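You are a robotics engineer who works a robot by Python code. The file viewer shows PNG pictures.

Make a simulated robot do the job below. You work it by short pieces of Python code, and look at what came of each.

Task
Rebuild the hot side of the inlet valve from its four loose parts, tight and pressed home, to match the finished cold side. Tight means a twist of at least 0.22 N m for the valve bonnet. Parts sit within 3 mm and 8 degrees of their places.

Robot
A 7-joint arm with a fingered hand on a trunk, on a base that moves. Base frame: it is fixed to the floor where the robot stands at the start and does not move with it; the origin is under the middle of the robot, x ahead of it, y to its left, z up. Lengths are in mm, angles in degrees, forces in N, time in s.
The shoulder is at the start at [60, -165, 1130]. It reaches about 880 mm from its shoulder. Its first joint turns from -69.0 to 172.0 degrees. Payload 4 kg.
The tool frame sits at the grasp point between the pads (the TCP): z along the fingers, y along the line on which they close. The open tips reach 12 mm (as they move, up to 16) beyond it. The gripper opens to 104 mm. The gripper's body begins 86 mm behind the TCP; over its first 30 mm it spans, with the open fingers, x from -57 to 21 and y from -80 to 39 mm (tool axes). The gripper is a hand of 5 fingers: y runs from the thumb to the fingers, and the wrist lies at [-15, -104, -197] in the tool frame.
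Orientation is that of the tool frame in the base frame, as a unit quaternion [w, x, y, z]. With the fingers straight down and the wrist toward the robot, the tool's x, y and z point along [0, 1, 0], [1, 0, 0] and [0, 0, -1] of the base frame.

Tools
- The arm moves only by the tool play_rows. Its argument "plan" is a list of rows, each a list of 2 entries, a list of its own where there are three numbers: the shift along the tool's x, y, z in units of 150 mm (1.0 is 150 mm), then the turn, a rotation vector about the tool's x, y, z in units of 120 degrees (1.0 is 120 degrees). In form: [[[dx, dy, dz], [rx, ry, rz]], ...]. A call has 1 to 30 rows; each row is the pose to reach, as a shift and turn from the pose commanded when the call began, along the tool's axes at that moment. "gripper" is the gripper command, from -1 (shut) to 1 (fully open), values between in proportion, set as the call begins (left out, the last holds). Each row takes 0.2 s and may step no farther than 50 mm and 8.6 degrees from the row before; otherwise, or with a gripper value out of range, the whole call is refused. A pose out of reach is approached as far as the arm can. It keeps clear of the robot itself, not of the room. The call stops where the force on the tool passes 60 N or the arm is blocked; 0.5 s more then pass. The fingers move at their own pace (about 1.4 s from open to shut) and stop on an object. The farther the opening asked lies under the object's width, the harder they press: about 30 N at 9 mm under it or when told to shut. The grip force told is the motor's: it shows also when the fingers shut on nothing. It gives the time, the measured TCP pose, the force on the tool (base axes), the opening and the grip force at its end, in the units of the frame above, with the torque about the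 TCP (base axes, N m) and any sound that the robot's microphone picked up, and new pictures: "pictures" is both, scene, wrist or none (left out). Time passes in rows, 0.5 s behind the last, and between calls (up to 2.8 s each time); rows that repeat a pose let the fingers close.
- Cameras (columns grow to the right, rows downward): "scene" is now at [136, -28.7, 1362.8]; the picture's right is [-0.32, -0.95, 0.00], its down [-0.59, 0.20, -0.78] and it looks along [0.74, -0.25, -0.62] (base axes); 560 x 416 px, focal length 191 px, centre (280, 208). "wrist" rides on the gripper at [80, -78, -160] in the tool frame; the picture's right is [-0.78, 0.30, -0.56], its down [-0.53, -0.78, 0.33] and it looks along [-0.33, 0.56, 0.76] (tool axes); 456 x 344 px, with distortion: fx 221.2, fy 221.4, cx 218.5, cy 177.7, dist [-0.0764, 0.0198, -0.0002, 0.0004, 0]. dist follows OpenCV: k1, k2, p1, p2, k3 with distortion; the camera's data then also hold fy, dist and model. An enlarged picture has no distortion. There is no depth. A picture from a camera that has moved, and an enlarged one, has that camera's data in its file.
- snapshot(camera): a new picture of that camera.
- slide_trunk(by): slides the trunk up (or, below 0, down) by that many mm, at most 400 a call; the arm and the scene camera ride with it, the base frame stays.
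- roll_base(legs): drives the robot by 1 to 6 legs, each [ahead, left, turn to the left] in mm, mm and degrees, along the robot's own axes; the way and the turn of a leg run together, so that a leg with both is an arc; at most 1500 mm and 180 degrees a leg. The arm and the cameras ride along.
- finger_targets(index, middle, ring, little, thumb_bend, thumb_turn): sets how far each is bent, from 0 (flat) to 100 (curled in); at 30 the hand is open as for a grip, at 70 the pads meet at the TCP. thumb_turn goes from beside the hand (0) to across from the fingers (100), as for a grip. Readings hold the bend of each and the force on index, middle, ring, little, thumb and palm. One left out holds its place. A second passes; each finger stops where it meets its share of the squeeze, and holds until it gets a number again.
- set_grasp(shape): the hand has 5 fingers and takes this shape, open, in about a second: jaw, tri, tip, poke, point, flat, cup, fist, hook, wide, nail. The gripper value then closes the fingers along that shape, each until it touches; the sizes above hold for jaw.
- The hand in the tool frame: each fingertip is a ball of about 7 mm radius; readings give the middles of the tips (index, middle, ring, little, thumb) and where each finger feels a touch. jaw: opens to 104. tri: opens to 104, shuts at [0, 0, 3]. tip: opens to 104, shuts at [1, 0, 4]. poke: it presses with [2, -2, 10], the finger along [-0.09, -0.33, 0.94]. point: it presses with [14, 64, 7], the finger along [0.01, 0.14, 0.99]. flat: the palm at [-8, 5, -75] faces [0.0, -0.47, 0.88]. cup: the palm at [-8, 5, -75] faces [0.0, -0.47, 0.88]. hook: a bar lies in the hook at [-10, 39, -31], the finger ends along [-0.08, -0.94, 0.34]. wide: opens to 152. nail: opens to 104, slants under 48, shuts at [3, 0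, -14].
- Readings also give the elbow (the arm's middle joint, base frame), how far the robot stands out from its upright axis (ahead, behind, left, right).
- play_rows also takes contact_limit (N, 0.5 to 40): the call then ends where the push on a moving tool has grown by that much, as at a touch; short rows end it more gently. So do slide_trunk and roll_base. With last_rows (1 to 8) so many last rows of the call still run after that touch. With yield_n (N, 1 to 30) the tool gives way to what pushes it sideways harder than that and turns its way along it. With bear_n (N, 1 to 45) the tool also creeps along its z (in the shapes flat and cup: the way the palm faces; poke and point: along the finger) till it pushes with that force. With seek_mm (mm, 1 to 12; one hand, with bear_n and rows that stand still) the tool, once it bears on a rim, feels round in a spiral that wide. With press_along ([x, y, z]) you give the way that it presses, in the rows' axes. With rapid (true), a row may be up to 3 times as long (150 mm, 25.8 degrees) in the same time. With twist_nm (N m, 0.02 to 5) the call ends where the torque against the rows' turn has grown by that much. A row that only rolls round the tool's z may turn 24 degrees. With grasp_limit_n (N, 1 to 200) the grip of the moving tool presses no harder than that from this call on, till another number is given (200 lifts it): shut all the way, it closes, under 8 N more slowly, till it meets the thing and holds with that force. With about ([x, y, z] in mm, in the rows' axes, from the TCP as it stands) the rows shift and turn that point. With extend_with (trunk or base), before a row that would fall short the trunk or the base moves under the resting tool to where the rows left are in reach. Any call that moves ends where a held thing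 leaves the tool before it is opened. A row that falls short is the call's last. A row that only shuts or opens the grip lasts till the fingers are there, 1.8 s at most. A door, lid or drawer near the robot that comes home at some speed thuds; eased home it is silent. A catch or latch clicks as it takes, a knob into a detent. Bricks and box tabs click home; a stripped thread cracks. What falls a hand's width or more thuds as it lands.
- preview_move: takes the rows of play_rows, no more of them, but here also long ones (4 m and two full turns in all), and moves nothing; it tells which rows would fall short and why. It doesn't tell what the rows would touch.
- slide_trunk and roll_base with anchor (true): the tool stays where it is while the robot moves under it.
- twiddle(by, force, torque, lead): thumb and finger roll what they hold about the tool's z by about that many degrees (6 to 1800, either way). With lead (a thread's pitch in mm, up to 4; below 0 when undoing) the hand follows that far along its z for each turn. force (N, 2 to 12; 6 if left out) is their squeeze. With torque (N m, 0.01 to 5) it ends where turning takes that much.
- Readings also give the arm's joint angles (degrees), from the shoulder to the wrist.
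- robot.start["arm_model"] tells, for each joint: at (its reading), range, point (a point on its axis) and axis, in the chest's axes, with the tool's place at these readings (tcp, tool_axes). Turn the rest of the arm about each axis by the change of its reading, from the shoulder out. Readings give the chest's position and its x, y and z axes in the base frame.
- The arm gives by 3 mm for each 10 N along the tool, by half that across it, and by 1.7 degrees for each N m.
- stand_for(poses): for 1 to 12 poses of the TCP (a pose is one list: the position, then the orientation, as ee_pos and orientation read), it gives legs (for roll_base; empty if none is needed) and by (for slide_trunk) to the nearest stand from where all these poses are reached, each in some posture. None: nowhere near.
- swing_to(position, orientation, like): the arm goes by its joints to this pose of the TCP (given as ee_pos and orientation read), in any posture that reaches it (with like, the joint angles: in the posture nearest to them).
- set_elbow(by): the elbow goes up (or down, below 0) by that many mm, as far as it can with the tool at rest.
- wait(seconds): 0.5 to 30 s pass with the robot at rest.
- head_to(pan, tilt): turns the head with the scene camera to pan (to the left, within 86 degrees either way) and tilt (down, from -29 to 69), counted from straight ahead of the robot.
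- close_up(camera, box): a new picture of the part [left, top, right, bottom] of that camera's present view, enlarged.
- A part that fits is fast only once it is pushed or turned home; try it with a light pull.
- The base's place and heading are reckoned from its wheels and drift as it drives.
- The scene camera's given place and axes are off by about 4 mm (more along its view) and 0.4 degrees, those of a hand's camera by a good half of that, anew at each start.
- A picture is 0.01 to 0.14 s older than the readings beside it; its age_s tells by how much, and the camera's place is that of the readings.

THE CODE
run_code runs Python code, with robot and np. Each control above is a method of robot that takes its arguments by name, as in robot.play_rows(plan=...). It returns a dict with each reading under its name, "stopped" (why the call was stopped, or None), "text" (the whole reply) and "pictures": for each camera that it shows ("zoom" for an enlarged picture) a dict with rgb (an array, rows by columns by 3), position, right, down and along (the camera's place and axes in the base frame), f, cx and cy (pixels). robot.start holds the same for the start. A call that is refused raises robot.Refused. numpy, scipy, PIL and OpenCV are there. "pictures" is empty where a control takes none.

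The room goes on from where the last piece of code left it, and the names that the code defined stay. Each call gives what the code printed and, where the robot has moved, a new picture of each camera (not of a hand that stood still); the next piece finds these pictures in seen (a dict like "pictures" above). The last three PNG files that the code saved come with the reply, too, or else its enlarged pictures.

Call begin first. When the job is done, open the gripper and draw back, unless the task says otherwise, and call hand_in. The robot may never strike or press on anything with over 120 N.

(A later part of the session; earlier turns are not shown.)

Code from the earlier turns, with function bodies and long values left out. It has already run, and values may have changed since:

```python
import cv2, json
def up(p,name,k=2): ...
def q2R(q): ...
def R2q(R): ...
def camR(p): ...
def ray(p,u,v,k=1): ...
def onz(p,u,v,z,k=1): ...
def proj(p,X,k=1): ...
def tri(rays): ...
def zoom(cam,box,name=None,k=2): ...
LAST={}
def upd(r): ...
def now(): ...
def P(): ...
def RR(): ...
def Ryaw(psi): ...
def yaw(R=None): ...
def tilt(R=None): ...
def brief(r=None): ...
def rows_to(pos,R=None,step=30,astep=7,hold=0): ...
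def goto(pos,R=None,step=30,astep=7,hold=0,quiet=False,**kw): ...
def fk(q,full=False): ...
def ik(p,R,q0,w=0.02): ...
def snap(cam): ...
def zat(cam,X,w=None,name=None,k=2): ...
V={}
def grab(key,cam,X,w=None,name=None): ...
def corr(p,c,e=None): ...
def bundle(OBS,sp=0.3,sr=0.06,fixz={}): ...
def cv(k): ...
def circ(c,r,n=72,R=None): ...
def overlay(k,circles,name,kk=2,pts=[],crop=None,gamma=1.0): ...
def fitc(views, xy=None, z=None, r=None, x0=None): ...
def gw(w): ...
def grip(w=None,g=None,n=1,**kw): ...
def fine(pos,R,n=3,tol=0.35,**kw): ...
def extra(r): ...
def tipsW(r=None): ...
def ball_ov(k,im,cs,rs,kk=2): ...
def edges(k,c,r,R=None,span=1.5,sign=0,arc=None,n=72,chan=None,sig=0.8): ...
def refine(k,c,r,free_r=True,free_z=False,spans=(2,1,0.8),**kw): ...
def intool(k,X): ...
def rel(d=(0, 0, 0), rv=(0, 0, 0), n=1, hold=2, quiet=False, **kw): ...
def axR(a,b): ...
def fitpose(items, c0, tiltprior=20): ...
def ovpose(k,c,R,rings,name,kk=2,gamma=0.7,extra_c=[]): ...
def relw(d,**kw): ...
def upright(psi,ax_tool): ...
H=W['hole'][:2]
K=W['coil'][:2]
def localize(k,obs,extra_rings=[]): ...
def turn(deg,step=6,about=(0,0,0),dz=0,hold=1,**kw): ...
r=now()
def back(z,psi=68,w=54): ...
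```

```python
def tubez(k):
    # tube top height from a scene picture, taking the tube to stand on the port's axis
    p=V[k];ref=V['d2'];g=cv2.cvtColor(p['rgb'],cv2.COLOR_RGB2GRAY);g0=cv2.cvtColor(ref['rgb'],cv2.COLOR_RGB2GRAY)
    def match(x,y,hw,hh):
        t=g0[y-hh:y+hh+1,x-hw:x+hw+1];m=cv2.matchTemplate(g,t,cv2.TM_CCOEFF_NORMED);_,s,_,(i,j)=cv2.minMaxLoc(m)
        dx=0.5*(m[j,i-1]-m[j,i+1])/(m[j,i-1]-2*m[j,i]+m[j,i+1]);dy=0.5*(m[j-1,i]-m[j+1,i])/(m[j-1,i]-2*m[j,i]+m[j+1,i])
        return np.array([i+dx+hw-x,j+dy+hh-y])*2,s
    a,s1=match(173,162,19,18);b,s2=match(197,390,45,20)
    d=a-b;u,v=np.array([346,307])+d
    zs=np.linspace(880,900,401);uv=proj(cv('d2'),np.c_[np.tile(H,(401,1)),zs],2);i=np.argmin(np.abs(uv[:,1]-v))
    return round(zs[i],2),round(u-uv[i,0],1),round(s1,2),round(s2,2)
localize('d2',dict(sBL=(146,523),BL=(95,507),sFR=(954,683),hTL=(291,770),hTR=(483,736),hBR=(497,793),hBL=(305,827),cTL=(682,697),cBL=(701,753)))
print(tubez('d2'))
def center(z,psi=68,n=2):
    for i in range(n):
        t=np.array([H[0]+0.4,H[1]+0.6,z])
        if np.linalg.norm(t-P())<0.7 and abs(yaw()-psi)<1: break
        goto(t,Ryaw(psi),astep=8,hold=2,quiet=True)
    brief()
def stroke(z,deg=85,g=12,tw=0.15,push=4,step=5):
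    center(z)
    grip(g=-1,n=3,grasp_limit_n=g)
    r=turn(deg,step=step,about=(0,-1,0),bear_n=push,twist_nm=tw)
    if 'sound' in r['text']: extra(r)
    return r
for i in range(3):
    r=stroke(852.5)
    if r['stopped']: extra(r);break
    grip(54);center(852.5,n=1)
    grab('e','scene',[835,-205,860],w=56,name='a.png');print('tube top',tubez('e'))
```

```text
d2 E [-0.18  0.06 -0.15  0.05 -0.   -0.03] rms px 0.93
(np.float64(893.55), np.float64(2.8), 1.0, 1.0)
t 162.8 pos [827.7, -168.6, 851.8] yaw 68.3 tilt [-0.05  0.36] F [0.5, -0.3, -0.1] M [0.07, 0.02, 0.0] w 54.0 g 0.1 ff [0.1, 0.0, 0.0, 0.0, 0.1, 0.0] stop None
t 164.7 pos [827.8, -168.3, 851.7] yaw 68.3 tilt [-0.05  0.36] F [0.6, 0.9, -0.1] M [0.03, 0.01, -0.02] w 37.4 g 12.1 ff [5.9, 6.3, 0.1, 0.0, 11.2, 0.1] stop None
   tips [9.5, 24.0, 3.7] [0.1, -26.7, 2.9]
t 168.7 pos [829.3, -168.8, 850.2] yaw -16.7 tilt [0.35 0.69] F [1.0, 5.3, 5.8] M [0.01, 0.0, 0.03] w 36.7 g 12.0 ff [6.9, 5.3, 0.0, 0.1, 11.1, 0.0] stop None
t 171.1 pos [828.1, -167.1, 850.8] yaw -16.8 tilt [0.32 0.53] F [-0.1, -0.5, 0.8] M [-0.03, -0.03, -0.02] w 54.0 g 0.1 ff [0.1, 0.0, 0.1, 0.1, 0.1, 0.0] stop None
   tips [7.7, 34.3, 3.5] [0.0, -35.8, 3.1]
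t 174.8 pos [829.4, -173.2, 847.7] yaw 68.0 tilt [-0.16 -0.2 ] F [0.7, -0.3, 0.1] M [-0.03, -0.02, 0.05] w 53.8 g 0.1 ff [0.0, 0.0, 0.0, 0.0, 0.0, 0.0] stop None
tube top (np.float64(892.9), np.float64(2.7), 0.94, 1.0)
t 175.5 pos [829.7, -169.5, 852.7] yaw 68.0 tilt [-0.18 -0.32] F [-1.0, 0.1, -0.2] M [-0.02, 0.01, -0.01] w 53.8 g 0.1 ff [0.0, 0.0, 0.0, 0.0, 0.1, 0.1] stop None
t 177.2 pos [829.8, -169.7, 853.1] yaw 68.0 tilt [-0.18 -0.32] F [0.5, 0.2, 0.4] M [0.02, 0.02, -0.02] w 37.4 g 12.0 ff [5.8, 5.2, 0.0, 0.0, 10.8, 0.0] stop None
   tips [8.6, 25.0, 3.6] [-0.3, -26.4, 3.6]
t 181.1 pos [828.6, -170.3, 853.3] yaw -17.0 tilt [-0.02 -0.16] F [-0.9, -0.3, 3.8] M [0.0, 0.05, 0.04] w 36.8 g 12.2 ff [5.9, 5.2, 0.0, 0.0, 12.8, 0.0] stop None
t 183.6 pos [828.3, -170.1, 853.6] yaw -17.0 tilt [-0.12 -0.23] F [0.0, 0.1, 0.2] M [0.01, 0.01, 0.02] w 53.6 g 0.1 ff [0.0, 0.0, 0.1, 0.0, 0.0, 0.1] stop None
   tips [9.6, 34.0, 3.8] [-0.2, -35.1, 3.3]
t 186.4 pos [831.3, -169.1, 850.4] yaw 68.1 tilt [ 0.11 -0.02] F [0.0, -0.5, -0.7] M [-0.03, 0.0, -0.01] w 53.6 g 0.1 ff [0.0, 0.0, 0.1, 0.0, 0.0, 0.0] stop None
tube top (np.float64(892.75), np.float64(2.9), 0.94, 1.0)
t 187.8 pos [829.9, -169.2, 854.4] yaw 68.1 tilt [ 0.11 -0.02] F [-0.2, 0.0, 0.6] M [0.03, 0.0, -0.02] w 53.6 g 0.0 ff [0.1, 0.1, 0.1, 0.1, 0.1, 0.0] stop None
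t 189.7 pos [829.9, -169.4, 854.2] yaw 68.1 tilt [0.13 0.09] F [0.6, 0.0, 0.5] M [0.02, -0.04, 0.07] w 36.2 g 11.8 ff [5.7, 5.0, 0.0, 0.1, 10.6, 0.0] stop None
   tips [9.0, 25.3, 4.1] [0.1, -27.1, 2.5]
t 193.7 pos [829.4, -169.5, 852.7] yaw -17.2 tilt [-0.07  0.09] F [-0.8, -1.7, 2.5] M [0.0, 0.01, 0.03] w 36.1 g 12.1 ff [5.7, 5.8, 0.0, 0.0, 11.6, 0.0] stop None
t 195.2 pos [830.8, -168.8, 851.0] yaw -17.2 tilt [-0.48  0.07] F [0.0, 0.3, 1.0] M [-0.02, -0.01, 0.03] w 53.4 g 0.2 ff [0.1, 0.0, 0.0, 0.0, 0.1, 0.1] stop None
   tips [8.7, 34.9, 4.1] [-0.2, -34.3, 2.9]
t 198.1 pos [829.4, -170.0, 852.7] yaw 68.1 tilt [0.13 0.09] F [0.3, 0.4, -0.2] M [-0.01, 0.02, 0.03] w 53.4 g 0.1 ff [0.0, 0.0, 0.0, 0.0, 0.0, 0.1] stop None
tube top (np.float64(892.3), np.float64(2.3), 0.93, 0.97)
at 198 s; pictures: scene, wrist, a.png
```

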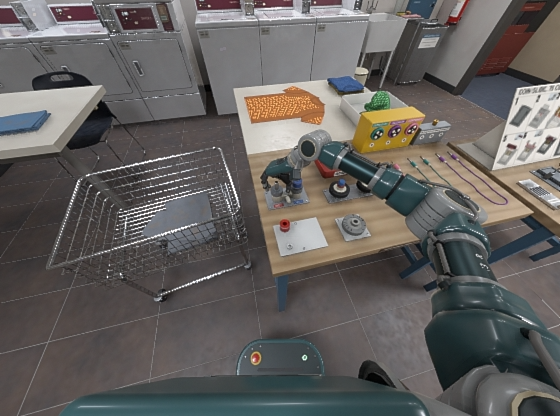

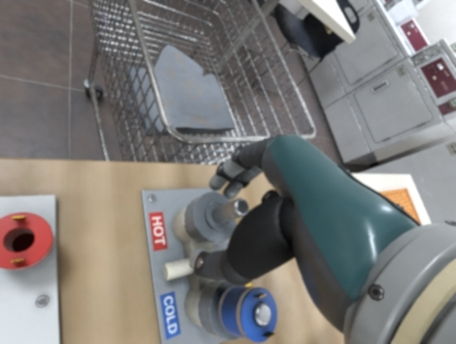

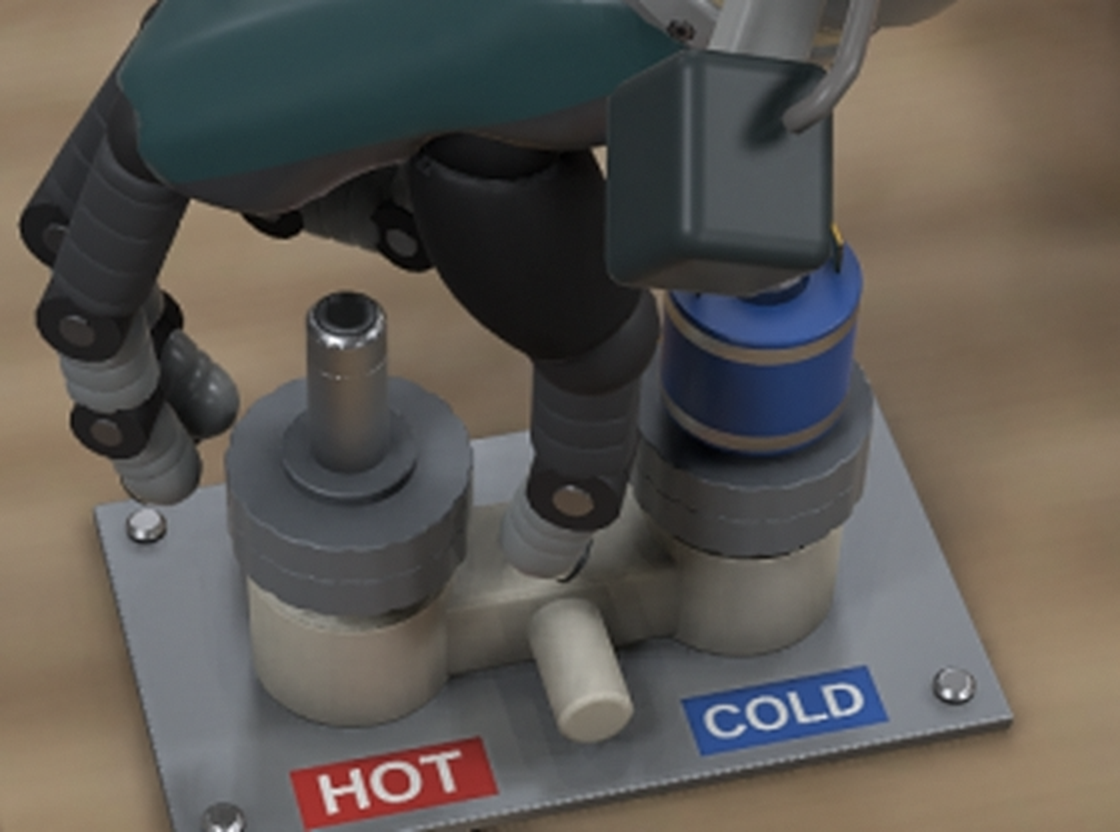

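```python
zt=892.3
for i in range(6):
    r=stroke(zt-40)
    if r['stopped']: extra(r);break
    grip(54);center(zt-40,n=1)
    grab('e','scene',[835,-205,860],w=56,name='a.png');res=tubez('e');print('tube top',res);zt=float(np.clip(res[0],887,zt))
```

```text
t 198.7 pos [829.4, -169.2, 851.8] yaw 68.1 tilt [ 0.11 -0.02] F [0.5, 0.1, -0.1] M [0.01, 0.0, 0.03] w 53.4 g 0.0 ff [0.0, 0.0, 0.0, 0.0, 0.0, 0.0] stop None
t 200.6 pos [829.2, -168.8, 852.0] yaw 68.1 tilt [0.13 0.09] F [-0.4, 1.5, 0.5] M [0.04, 0.01, 0.01] w 36.9 g 8.5 ff [4.3, 4.2, 0.0, 0.0, 7.8, 0.0] stop None
   tips [9.2, 25.8, 3.9] [-0.3, -26.7, 3.0]
t 204.4 pos [829.2, -169.8, 849.3] yaw -16.7 tilt [ 0.57 -0.  ] F [-1.5, 2.9, 4.7] M [0.01, 0.0, 0.04] w 37.8 g 12.4 ff [5.6, 5.1, 0.1, 0.1, 12.2, 0.1] stop None
t 206.8 pos [829.1, -169.3, 849.8] yaw -16.7 tilt [0.5  0.09] F [-0.5, 0.7, -0.1] M [0.0, -0.01, -0.02] w 53.6 g 0.1 ff [0.0, 0.0, 0.0, 0.1, 0.0, 0.0] stop None
   tips [9.0, 34.0, 3.6] [-0.3, -34.6, 3.2]
t 209.6 pos [830.7, -170.3, 852.1] yaw 67.7 tilt [-0.13 -0.09] F [0.4, 0.5, -0.2] M [-0.01, 0.0, -0.01] w 53.7 g 0.0 ff [0.0, 0.1, 0.0, 0.0, 0.0, 0.0] stop None
tube top (np.float64(891.75), np.float64(2.9), 0.98, 0.99)
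t 211.0 pos [828.8, -170.1, 850.5] yaw 68.2 tilt [-0.25 -0.07] F [-1.6, 0.4, -0.3] M [0.01, -0.03, 0.0] w 53.7 g 0.2 ff [0.0, 0.1, 0.0, 0.0, 0.1, 0.0] stop None
t 212.6 pos [828.9, -170.0, 850.8] yaw 68.2 tilt [-0.25 -0.07] F [0.8, 0.7, 0.7] M [0.01, -0.02, -0.03] w 35.6 g 12.0 ff [5.2, 6.1, 0.0, 0.1, 9.9, 0.0] stop None
   tips [9.0, 25.0, 3.4] [-0.5, -27.2, 3.3]
t 216.4 pos [829.8, -169.1, 851.6] yaw -16.7 tilt [0.02 0.16] F [0.0, 2.1, 4.5] M [0.0, 0.01, 0.04] w 36.5 g 12.4 ff [5.8, 5.1, 0.0, 0.1, 12.2, 0.1] stop None
t 218.8 pos [829.6, -168.8, 851.8] yaw -16.7 tilt [0.02 0.16] F [0.2, 0.1, 0.5] M [0.02, -0.02, -0.04] w 53.2 g 0.1 ff [0.0, 0.0, 0.1, 0.0, 0.0, 0.0] stop None
   tips [8.3, 34.4, 4.6] [0.1, -34.7, 3.3]
t 221.5 pos [829.4, -171.6, 848.9] yaw 68.0 tilt [-0.09  0.13] F [-1.0, -0.8, 0.5] M [0.03, 0.0, -0.01] w 53.2 g 0.0 ff [0.0, 0.1, 0.0, 0.1, 0.0, 0.0] stop None
tube top (np.float64(891.35), np.float64(2.5), 0.93, 0.99)
t 222.2 pos [829.7, -169.3, 850.9] yaw 67.9 tilt [-0.18 -0.32] F [0.8, 0.2, -0.7] M [-0.02, 0.0, -0.03] w 53.2 g 0.1 ff [0.0, 0.0, 0.0, 0.1, 0.0, 0.0] stop None
t 224.1 pos [829.9, -169.4, 851.1] yaw 67.9 tilt [-0.18 -0.32] F [0.9, 0.5, 0.2] M [-0.03, 0.06, 0.0] w 35.5 g 8.1 ff [3.8, 5.1, 0.1, 0.0, 8.3, 0.1] stop None
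   tips [8.8, 24.8, 3.5] [-0.5, -28.1, 2.4]
t 228.1 pos [831.5, -169.6, 848.7] yaw -17.2 tilt [-0.02 -0.16] F [-2.3, -1.6, 5.5] M [0.01, 0.06, 0.04] w 34.7 g 12.2 ff [4.1, 7.8, 0.1, 0.0, 12.7, 0.0] stop None
t 230.4 pos [831.3, -169.6, 848.8] yaw -17.2 tilt [-0.09 -0.07] F [0.0, 0.0, 0.6] M [-0.02, -0.01, -0.01] w 53.6 g 0.1 ff [0.1, 0.1, 0.0, 0.1, 0.0, 0.1] stop None
   tips [8.7, 32.2, 3.0] [0.1, -35.7, 2.7]
t 233.2 pos [827.5, -167.4, 850.3] yaw 68.2 tilt [-0.04 -0.23] F [-0.4, -0.5, -0.2] M [0.0, -0.03, -0.02] w 53.5 g 0.0 ff [0.1, 0.0, 0.0, 0.0, 0.1, 0.1] stop None
tube top (np.float64(890.95), np.float64(2.0), 0.83, 0.99)
t 234.8 pos [828.6, -168.2, 850.8] yaw 67.9 tilt [-0.13 -0.09] F [-0.4, -0.4, -0.1] M [-0.01, 0.02, 0.0] w 53.5 g 0.1 ff [0.0, 0.0, 0.1, 0.0, 0.1, 0.0] stop None
t 236.7 pos [828.9, -167.9, 850.8] yaw 67.9 tilt [0. 0.] F [1.9, 0.9, -0.4] M [0.04, -0.01, 0.01] w 36.6 g 12.2 ff [6.5, 5.8, 0.0, 0.0, 10.4, 0.0] stop None
   tips [9.0, 24.9, 3.5] [0.6, -26.1, 3.0]
t 240.7 pos [828.9, -169.7, 849.4] yaw -17.0 tilt [0.53 0.25] F [0.0, 3.3, 4.5] M [0.02, 0.06, 0.02] w 37.1 g 12.3 ff [5.5, 4.4, 0.1, 0.0, 11.9, 0.0] stop None
t 243.1 pos [829.0, -169.2, 849.8] yaw -17.2 tilt [0.23 0.46] F [-0.8, 0.1, 0.6] M [0.01, 0.0, 0.01] w 53.5 g 0.0 ff [0.0, 0.1, 0.1, 0.1, 0.0, 0.0] stop None
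   tips [8.8, 33.8, 3.4] [-0.3, -34.8, 2.7]
t 245.8 pos [830.7, -170.9, 849.1] yaw 68.2 tilt [ 0.11 -0.02] F [0.0, -0.1, 0.0] M [-0.02, 0.0, 0.01] w 53.7 g 0.0 ff [0.0, 0.0, 0.0, 0.0, 0.0, 0.0] stop None
tube top (np.float64(890.7), np.float64(2.5), 0.91, 0.97)
t 247.2 pos [829.8, -169.4, 851.4] yaw 67.6 tilt [-0.49 -0.14] F [0.0, 0.7, -0.2] M [0.0, -0.03, -0.04] w 53.7 g 0.0 ff [0.0, 0.1, 0.2, 0.1, 0.0, 0.1] stop None
t 249.1 pos [830.0, -169.2, 851.3] yaw 67.6 tilt [-0.36 -0.05] F [0.6, 1.8, 0.1] M [0.02, -0.03, 0.0] w 35.9 g 11.8 ff [6.0, 6.1, 0.0, 0.1, 10.6, 0.0] stop None
   tips [9.2, 25.2, 3.8] [-0.3, -27.2, 3.2]
t 252.9 pos [829.8, -170.7, 849.5] yaw -17.1 tilt [ 0.16 -0.02] F [-0.5, 3.1, 3.7] M [-0.01, 0.01, 0.03] w 35.8 g 12.1 ff [6.3, 5.3, 0.0, 0.1, 11.9, 0.0] stop None
t 255.3 pos [829.3, -169.5, 849.5] yaw -17.1 tilt [ 0.16 -0.02] F [0.6, 0.0, -0.1] M [-0.02, 0.01, 0.01] w 53.3 g 0.0 ff [0.0, 0.0, 0.1, 0.0, 0.0, 0.0] stop None
   tips [9.4, 34.0, 4.2] [0.1, -34.8, 2.4]
t 258.2 pos [830.6, -170.4, 849.5] yaw 68.0 tilt [-0.38 -0.16] F [0.8, -0.5, -0.5] M [0.02, -0.02, -0.01] w 53.3 g 0.1 ff [0.0, 0.0, 0.0, 0.0, 0.0, 0.0] stop None
tube top (np.float64(890.4), np.float64(2.5), 0.92, 0.97)
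t 259.9 pos [830.6, -168.4, 848.9] yaw 67.9 tilt [-0.2   0.16] F [0.0, 0.7, 1.1] M [-0.01, 0.0, -0.02] w 53.3 g 0.0 ff [0.0, 0.1, 0.0, 0.0, 0.1, 0.1] stop None
t 261.8 pos [830.6, -168.4, 848.6] yaw 67.9 tilt [-0.18  0.27] F [0.0, 0.5, 0.7] M [0.03, -0.01, -0.01] w 35.9 g 12.2 ff [5.7, 6.3, 0.0, 0.1, 11.3, 0.0] stop None
   tips [9.4, 25.0, 3.8] [1.2, -27.1, 3.1]
t 265.8 pos [830.5, -169.0, 848.3] yaw -17.0 tilt [0.05 0.32] F [-1.9, -0.2, 4.3] M [0.03, 0.01, 0.01] w 36.4 g 12.3 ff [5.1, 5.5, 0.0, 0.1, 12.5, 0.0] stop None
t 268.1 pos [830.4, -168.9, 848.4] yaw -17.0 tilt [-0.04  0.25] F [1.1, -0.2, -0.5] M [-0.01, -0.01, 0.02] w 53.3 g 0.1 ff [0.0, 0.0, 0.1, 0.1, 0.1, 0.0] stop None
   tips [8.8, 33.9, 4.5] [0.1, -35.5, 2.4]
t 270.9 pos [829.3, -170.0, 848.6] yaw 68.1 tilt [-0.2   0.16] F [0.2, 0.9, 0.2] M [0.02, 0.02, 0.0] w 53.3 g 0.3 ff [0.0, 0.1, 0.0, 0.0, 0.0, 0.1] stop None
tube top (np.float64(889.45), np.float64(2.5), 0.94, 0.97)
at 271 s; pictures: scene, wrist, a.png
```

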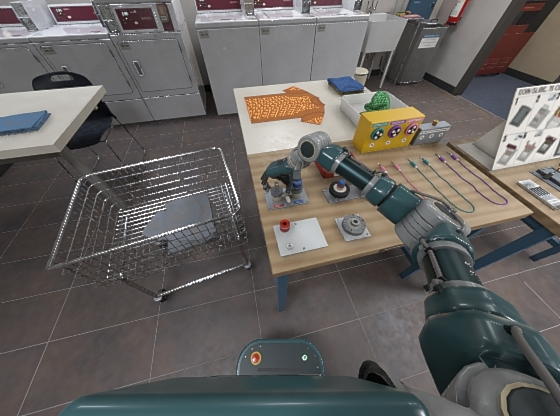

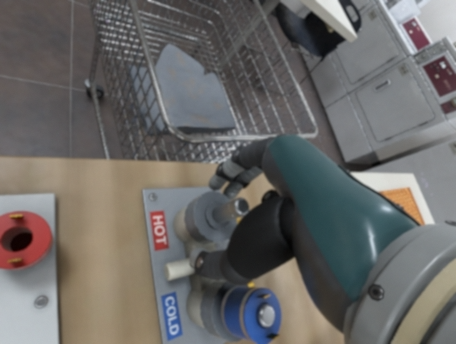

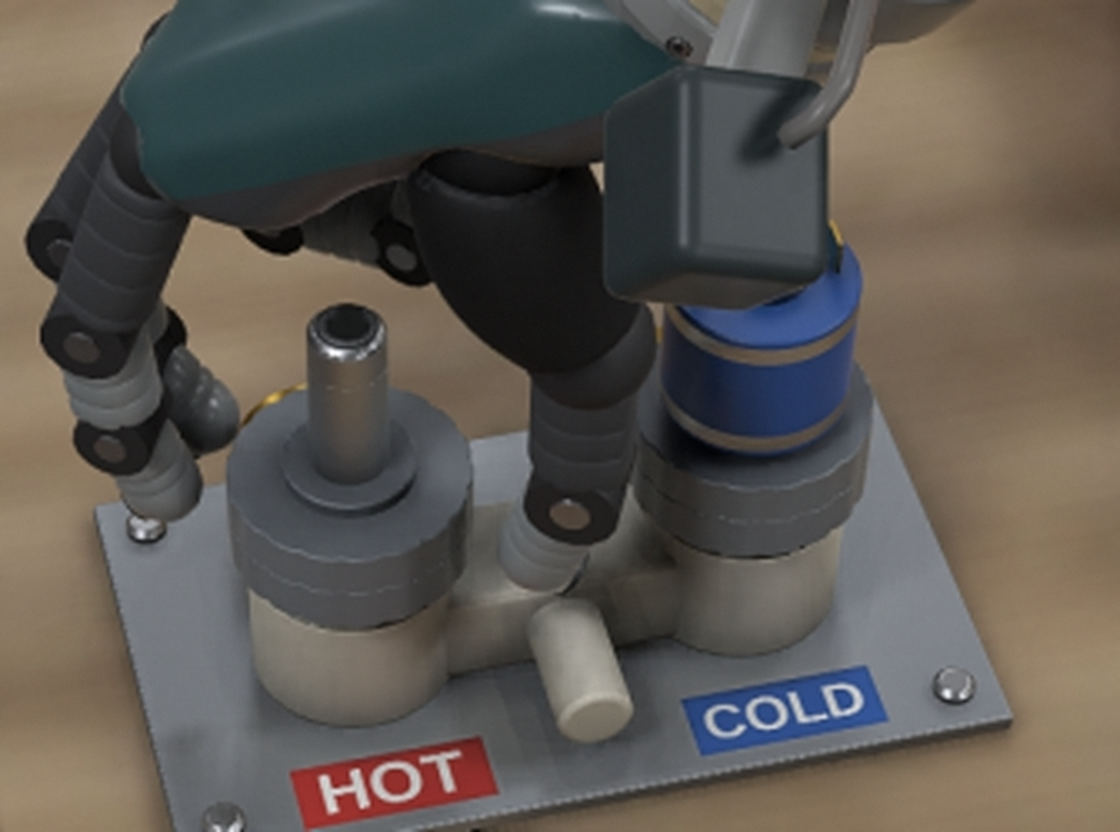

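```python
for i in range(6):
    r=stroke(zt-40,deg=84,step=3,tw=0.12)
    if r['stopped']: extra(r);break
    if abs(r['moment'][2])>0.1: break
    grip(54);center(zt-40,n=1)
    grab('e','scene',[835,-205,860],w=56,name='a.png');res=tubez('e');print('tube top',res);zt=float(np.clip(res[0],887,zt))
r=now();brief();extra(r)
```

```text
t 273.1 pos [829.5, -170.8, 849.1] yaw 68.0 tilt [-0.34  0.07] F [-0.1, -0.1, 0.1] M [0.0, 0.01, -0.02] w 53.3 g 0.1 ff [0.0, 0.0, 0.0, 0.0, 0.0, 0.0] stop None
t 274.8 pos [830.4, -169.9, 848.9] yaw 68.0 tilt [-0.32  0.18] F [2.2, 2.8, -0.4] M [0.0, -0.04, -0.04] w 35.6 g 11.8 ff [6.8, 6.1, 0.0, 0.1, 9.9, 0.1] stop None
   tips [9.6, 25.7, 4.0] [-0.3, -26.0, 3.1]
t 280.9 pos [829.8, -171.5, 849.2] yaw -16.1 tilt [-0.07  0.09] F [-3.7, 2.7, 5.5] M [0.05, 0.13, 0.03] w 33.8 g 11.9 ff [6.2, 4.2, 0.0, 0.0, 14.5, 0.1] stop None
t 283.4 pos [829.6, -171.2, 849.6] yaw -16.1 tilt [-0.23  0.11] F [1.0, 0.2, 0.5] M [0.02, 0.01, 0.0] w 54.2 g 0.1 ff [0.1, 0.0, 0.0, 0.0, 0.0, 0.0] stop None
   tips [9.4, 33.8, 4.4] [-0.5, -35.3, 3.0]
t 286.2 pos [831.2, -170.2, 848.6] yaw 67.6 tilt [0.02 0.11] F [0.4, -0.2, 0.0] M [-0.03, 0.0, 0.04] w 54.2 g 0.1 ff [0.0, 0.0, 0.0, 0.1, 0.1, 0.1] stop None
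tube top (np.float64(888.95), np.float64(2.8), 0.93, 0.98)
t 287.6 pos [829.7, -170.1, 849.6] yaw 68.2 tilt [-0.04 -0.23] F [-0.9, 0.0, -0.6] M [-0.01, -0.01, -0.02] w 54.2 g 0.0 ff [0.0, 0.1, 0.0, 0.1, 0.0, 0.0] stop None
t 289.5 pos [829.8, -169.6, 849.2] yaw 68.2 tilt [-0.04 -0.23] F [0.5, 1.5, 0.4] M [0.0, -0.02, 0.04] w 37.5 g 10.2 ff [5.3, 5.1, 0.0, 0.0, 8.2, 0.0] stop None
   tips [8.5, 25.4, 5.1] [-0.3, -27.0, 3.1]
t 295.6 pos [830.4, -169.6, 847.8] yaw -15.9 tilt [0.25 0.05] F [-1.2, 0.8, 4.2] M [0.02, 0.05, 0.06] w 36.3 g 12.2 ff [5.4, 5.4, 0.0, 0.0, 12.1, 0.0] stop None
t 298.1 pos [830.2, -169.4, 848.0] yaw -16.0 tilt [ 0.23 -0.11] F [-0.2, -0.7, 0.5] M [-0.02, -0.01, 0.02] w 53.8 g 0.0 ff [0.0, 0.0, 0.1, 0.1, 0.0, 0.0] stop None
   tips [9.2, 33.9, 4.2] [0.1, -35.5, 2.8]
t 301.7 pos [830.2, -171.5, 846.3] yaw 68.1 tilt [-0.45  0.09] F [0.3, 0.8, -1.0] M [-0.01, 0.05, 0.0] w 53.7 g 0.1 ff [0.0, 0.0, 0.0, 0.1, 0.1, 0.0] stop None
tube top (np.float64(888.45), np.float64(2.6), 0.93, 0.99)
t 302.5 pos [829.7, -169.1, 848.4] yaw 68.2 tilt [0.02 0.11] F [-0.2, 1.0, -0.3] M [-0.01, -0.03, 0.02] w 53.7 g 0.1 ff [0.1, 0.0, 0.0, 0.0, 0.1, 0.1] stop None
t 304.4 pos [829.9, -169.2, 848.5] yaw 68.2 tilt [0.16 0.2 ] F [0.7, 0.2, 0.4] M [-0.02, -0.02, 0.03] w 35.4 g 11.6 ff [6.0, 5.5, 0.0, 0.0, 10.9, 0.1] stop None
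   tips [9.2, 25.1, 4.1] [0.1, -27.6, 2.8]
t 310.2 pos [829.3, -168.9, 847.4] yaw 17.4 tilt [0.52 0.33] F [-0.2, -0.1, 1.7] M [0.01, 0.03, 0.08] w 35.6 g 12.0 ff [5.9, 6.3, 0.0, 0.0, 12.0, 0.0] stop stopped in row 18: the torque grew by the amount asked; the commanded pose is now the measured one
['bend: [57.0, 56.0, 100.0, 100.0, 57.0, 100.0]', 'fingertips: [[9.4, 24.1, 4.4], [-7.8, 24.5, 3.5], [-25.0, -5.1, -64.8], [-37.0, -5.7, -71.1], [0.1, -27.6, 2.8]]', 'touch: [[8.3, 20.1, 4.1], [-7.1, 19.4, 4.0], -, -, [0.0, -23.3, 2.8]]', 'joint angles: [56.2, 25.9, -60.6, 97.9, 35.7, -77.1, 42.4]', "joints allow a turn about the tool's z of: [150.0, -140.0]", 'stopped in row 18: the torque grew by the amount asked; the commanded pose is now the measured one']
t 310.7 pos [829.3, -168.9, 847.5] yaw 17.4 tilt [0.46 0.23] F [-1.0, -1.8, 2.0] M [-0.02, -0.01, 0.08] w 35.6 g 11.6 ff [5.6, 6.1, 0.0, 0.0, 11.9, 0.0] stop None
['mean force: [-0.28, -0.52, 2.13]', 'bend: [57.0, 56.0, 100.0, 100.0, 57.0, 100.0]', 'fingertips: [[9.4, 24.1, 4.4], [-7.8, 24.5, 3.5], [-25.0, -5.1, -64.8], [-37.0, -5.7, -71.1], [0.1, -27.6, 2.8]]', 'touch: [[6.4, 19.4, 3.8], [-7.5, 20.1, 4.0], -, -, [0.0, -22.1, 2.7]]', 'joint angles: [56.2, 25.8, -60.6, 97.9, 35.7, -77.1, 42.4]']
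at 311 s; pictures: scene, wrist, a.png
```

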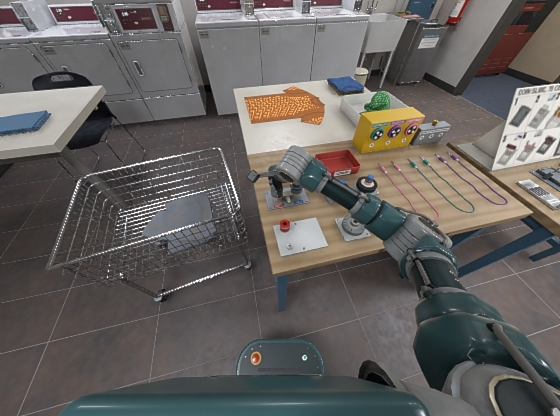

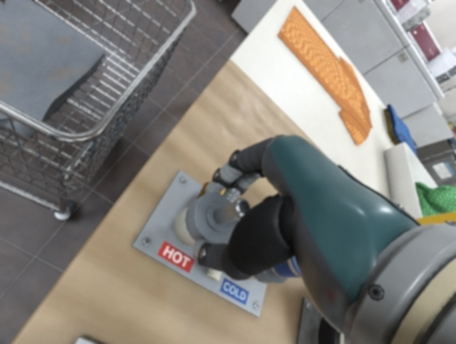

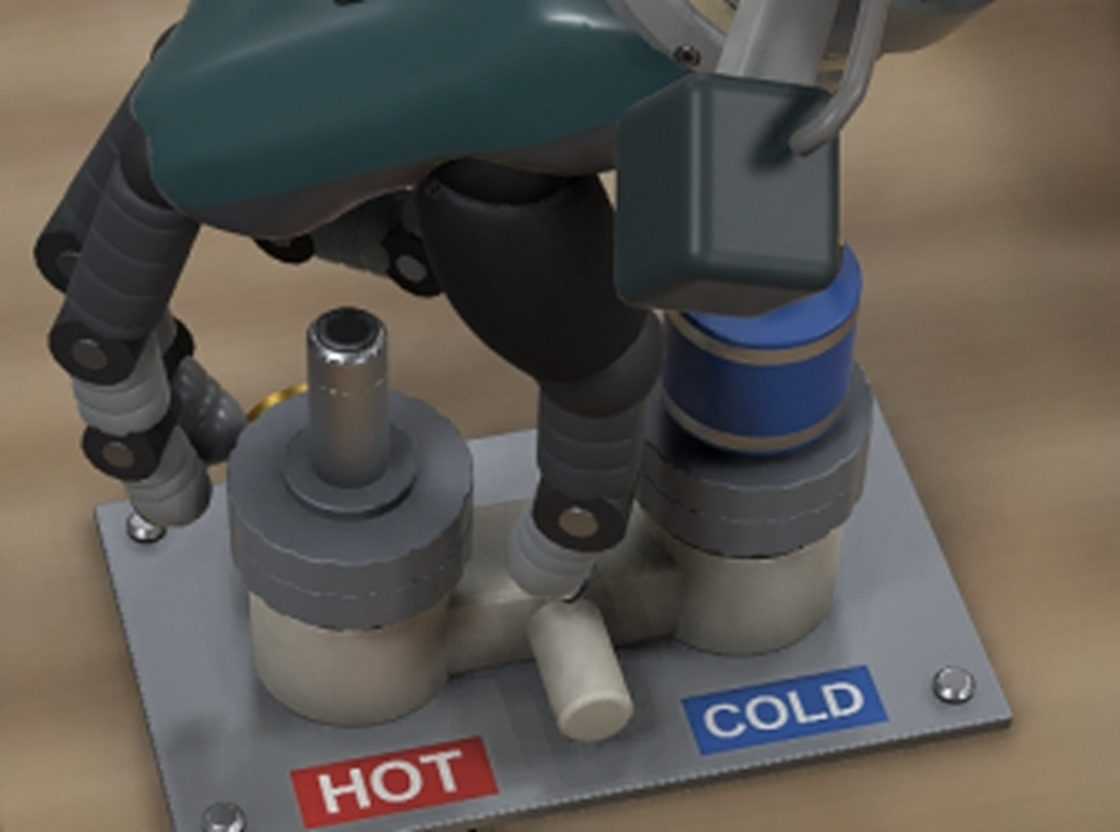

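```python
def meas(n=4):
    M=[];F=[]
    for i in range(n):
        r=now();M.append(r['moment']);F.append(r['mean force'])
    return np.mean(M,0),np.mean(F,0)
grip(54);center(848.3,psi=66,n=3);print(LAST['elbow'])
M0,F0=meas(6);print('zero',M0,F0)
grip(g=-1,n=5,grasp_limit_n=22)
M,F=meas();print(M,F)
for i in range(10):
    r=turn(3,step=1.5,about=(0,-1,0),hold=1)
    if 'sound' in r['text'] or r['stopped']: extra(r)
    M,F=meas(3);print('   yaw %.1f'%yaw(),'Mz %.3f'%(M[2]-M0[2]),F)
    if M[2]-M0[2]>0.21: break
```

```text
t 312.2 pos [830.0, -169.4, 846.2] yaw 17.2 tilt [0.59 0.42] F [0.3, -0.4, 0.4] M [0.05, 0.01, 0.02] w 53.5 g 0.1 ff [0.1, 0.0, 0.0, 0.1, 0.0, 0.0] stop None
   tips [9.0, 34.0, 3.3] [0.2, -34.9, 3.1]
t 315.1 pos [829.7, -168.6, 848.4] yaw 66.0 tilt [0. 0.] F [0.4, 0.4, -0.3] M [0.03, -0.04, 0.0] w 53.6 g 0.1 ff [0.0, 0.0, 0.1, 0.0, 0.0, 0.0] stop None
[570.0, -485.3, 990.9]
zero [ 0.  0. -0.] [ 0.07 -0.13 -0.01]
t 320.1 pos [829.4, -168.5, 848.6] yaw 66.0 tilt [0. 0.] F [-0.1, 0.4, 1.4] M [0.02, 0.03, 0.04] w 33.3 g 22.4 ff [10.7, 11.0, 0.0, 0.0, 21.4, 0.0] stop None
   tips [8.4, 23.6, 3.8] [-0.3, -25.5, 3.1]
[0.01 0.02 0.03] [-0.83  0.04  1.09]
t 322.8 pos [828.2, -169.5, 848.1] yaw 63.4 tilt [-0.36 -0.03] F [-1.3, -0.4, 0.9] M [0.02, 0.01, 0.07] w 33.0 g 21.6 ff [10.6, 10.9, 0.0, 0.0, 21.6, 0.0] stop None
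   yaw 63.3 Mz 0.090 [-0.91  0.14  1.31]
t 325.0 pos [828.3, -169.6, 848.3] yaw 60.3 tilt [ 0.22 -0.06] F [-1.1, 1.6, 1.1] M [0.08, 0.04, 0.1] w 32.8 g 22.1 ff [11.0, 10.7, 0.0, 0.0, 20.7, 0.0] stop None
   yaw 60.3 Mz 0.150 [-0.35  0.61  1.32]
t 327.4 pos [828.6, -169.9, 848.3] yaw 57.2 tilt [0.03 0.11] F [0.6, 0.0, 1.2] M [0.0, 0.0, 0.15] w 32.6 g 21.9 ff [11.2, 10.7, 0.0, 0.0, 20.3, 0.0] stop None
   yaw 57.2 Mz 0.180 [0.8  0.46 1.5 ]
t 329.7 pos [828.1, -169.5, 848.4] yaw 54.3 tilt [-0.14 -0.07] F [0.4, 1.3, 0.4] M [0.1, 0.02, 0.24] w 32.2 g 22.5 ff [11.1, 11.7, 0.0, 0.0, 20.5, 0.0] stop None
   yaw 54.3 Mz 0.197 [0.54 2.47 1.22]
t 332.1 pos [828.2, -169.6, 848.5] yaw 51.2 tilt [-0.18  0.18] F [0.6, 4.1, 0.9] M [0.06, 0.0, 0.24] w 32.4 g 21.6 ff [12.7, 11.8, 0.0, 0.0, 20.1, 0.0] stop None
   yaw 51.2 Mz 0.250 [1.   3.37 1.45]
at 334 s; pictures: scene, wrist
```

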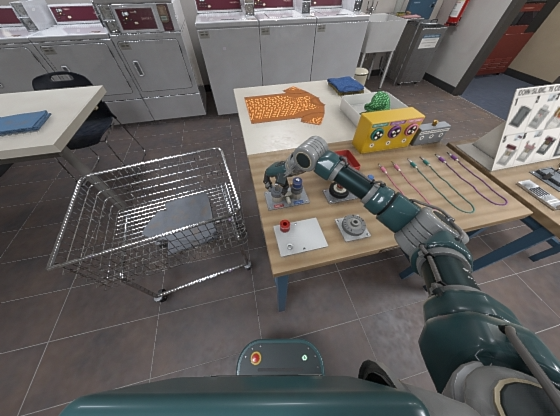

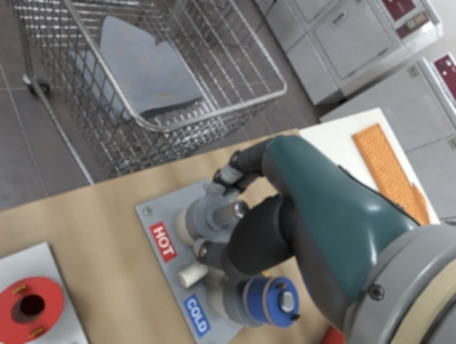

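```python
for i in range(6):
    r=turn(2.5,step=1.25,about=(0,-1,0),hold=1)
    if 'sound' in r['text'] or r['stopped']: extra(r)
    M,F=meas(5);print('   yaw %.1f'%yaw(),'Mz %.3f'%(M[2]-M0[2]),F)
    if M[2]-M0[2]>0.29: break
M,F=meas(8);print('final',M,F);extra(LAST)
grab('f1','wrist',[*H,855],w=150,name='a.png');grab('f2','scene',[835,-205,860],w=56,name='b.png');
```

```text
t 334.4 pos [828.5, -169.3, 848.5] yaw 48.8 tilt [-0.15 -0.07] F [0.5, 3.2, 0.9] M [0.05, 0.03, 0.3] w 32.6 g 21.9 ff [14.4, 12.2, 0.0, 0.1, 21.5, 0.0] stop None
   yaw 48.8 Mz 0.241 [0.92 2.47 1.3 ]
t 337.6 pos [830.2, -168.2, 848.9] yaw 46.3 tilt [-0.02  0.26] F [1.1, 3.4, 1.6] M [0.03, 0.04, 0.23] w 32.4 g 22.2 ff [12.7, 11.0, 0.0, 0.0, 20.1, 0.1] stop None
   yaw 46.3 Mz 0.267 [0.92 3.01 1.79]
t 340.8 pos [830.5, -168.3, 848.9] yaw 43.9 tilt [0. 0.] F [1.8, 1.8, 1.8] M [0.02, -0.01, 0.32] w 32.4 g 22.1 ff [13.0, 10.3, 0.0, 0.0, 19.8, 0.1] stop None
   yaw 43.9 Mz 0.307 [1.11 2.65 1.74]
final [0.05 0.03 0.28] [1.33 3.1  1.42]
['mean force: [1.59, 2.94, 1.68]', 'bend: [57.0, 56.0, 100.0, 100.0, 57.0, 100.0]', 'fingertips: [[7.0, 23.8, 3.9], [-7.7, 25.0, 4.0], [-24.1, -4.6, -65.6], [-37.8, -5.3, -70.7], [0.2, -25.7, 3.0]]', 'touch: [[7.3, 20.0, 5.8], [-8.3, 21.8, 4.4], -, -, [0.3, -21.4, 4.0]]', 'joint angles: [59.0, 29.3, -61.1, 92.7, 56.7, -65.9, 10.4]']
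at 347 s; pictures: scene, wrist, a.png, b.png
```

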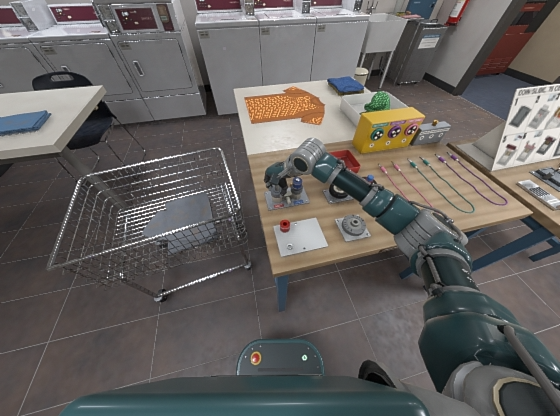

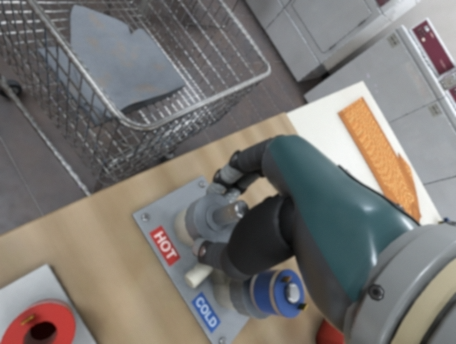

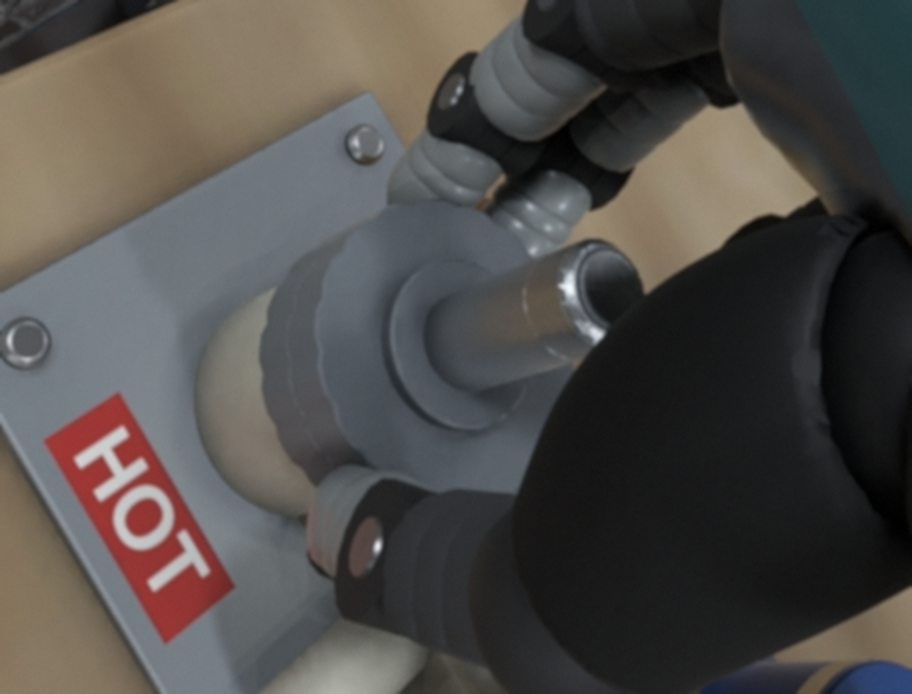

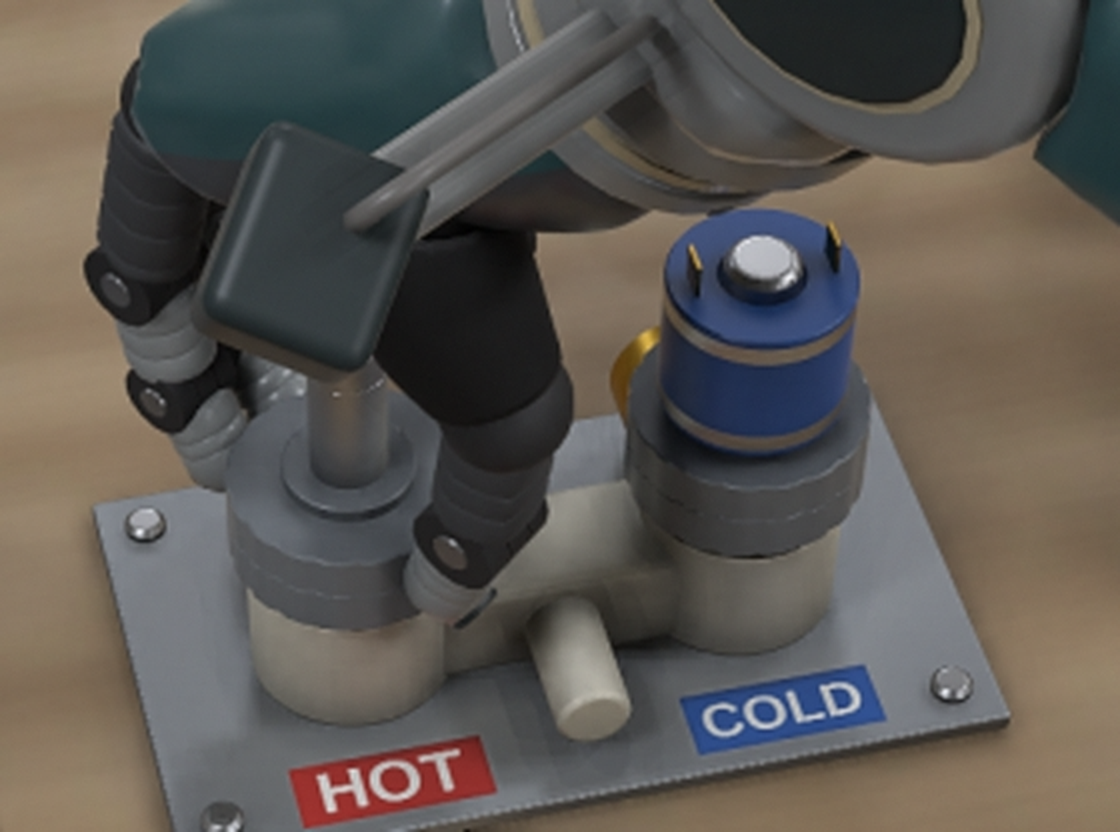

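```python
r=turn(3,step=1.5,about=(0,-1,0),hold=1);extra(r)
M,F=meas(8);print('final',M,F)
r=grip(54);extra(r)
goto([H[0]+0.5,H[1]+0.5,935],Ryaw(50),step=10,hold=1)
r=upd(robot.set_elbow(by=60));brief();print(r['elbow'])
goto([770,-290,960],Ryaw(60),hold=2)
grab('e','scene',[835,-205,860],w=56,name='a.png');print(tubez('e'))
grab('k0','scene',[*K,825],w=48,name='b.png');
```

```text
t 348.4 pos [830.8, -168.3, 848.9] yaw 40.8 tilt [-0.21  0.1 ] F [0.5, 3.6, 1.2] M [0.07, -0.01, 0.35] w 32.8 g 21.8 ff [14.3, 11.6, 0.0, 0.0, 20.5, 0.1] stop None
['bend: [57.0, 57.0, 100.0, 100.0, 56.0, 100.0]', 'fingertips: [[7.0, 23.8, 3.9], [-7.7, 25.0, 4.0], [-24.1, -4.6, -65.6], [-37.8, -5.3, -70.7], [1.1, -25.9, 3.4]]', 'touch: [[7.2, 20.1, 5.3], [-8.6, 20.1, 3.2], -, -, [-0.4, -22.6, 3.8]]', 'joint angles: [58.7, 29.1, -61.1, 93.4, 54.3, -66.7, 14.4]', "joints allow a turn about the tool's z of: [170.0, -120.0]"]
final [0.06 0.   0.25] [1.02 3.42 1.51]
t 354.6 pos [830.7, -168.0, 849.0] yaw 40.4 tilt [-0.26 -0.01] F [0.0, -1.1, -0.9] M [-0.02, 0.02, 0.01] w 53.8 g 0.0 ff [0.0, 0.0, 0.0, 0.0, 0.0, 0.0] stop None
   tips [9.2, 34.2, 3.9] [0.8, -35.1, 3.4]
['mean force: [0.17, 1.22, 0.65]', 'bend: [49.0, 49.0, 95.0, 96.0, 49.0, 100.0]', 'fingertips: [[9.2, 34.2, 3.9], [-9.1, 34.0, 3.6], [-24.5, -7.1, -55.7], [-36.4, -8.3, -61.8], [0.8, -35.1, 3.4]]', 'joint angles: [58.8, 28.9, -61.1, 93.5, 53.8, -67.0, 15.1]', "joints allow a turn about the tool's z of: [170.0, -110.0]"]
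t 356.8 pos [827.8, -169.1, 934.0] yaw 50.0 tilt [ 0.18 -0.19] F [-0.4, -0.5, 0.1] M [0.01, -0.03, -0.04] w 53.7 g 0.0 ff [0.0, 0.1, 0.0, 0.1, 0.1, 0.1] stop None
t 357.9 pos [827.9, -168.7, 934.2] yaw 50.0 tilt [ 0.18 -0.19] F [0.8, -1.8, 0.5] M [0.01, 0.01, 0.0] w 53.7 g 0.0 ff [0.0, 0.0, 0.0, 0.0, 0.0, 0.0] stop None
[584.4, -514.1, 1082.1]
t 359.6 pos [769.9, -290.6, 960.7] yaw 60.2 tilt [ 0.3 -0.2] F [0.9, 0.2, 0.5] M [0.03, 0.02, 0.02] w 53.7 g 0.1 ff [0.0, 0.0, 0.1, 0.1, 0.0, 0.0] stop None
(np.float64(900.0), np.float64(641.8), 0.54, 0.98)
at 360 s; pictures: scene, wrist, a.png, b.png
```

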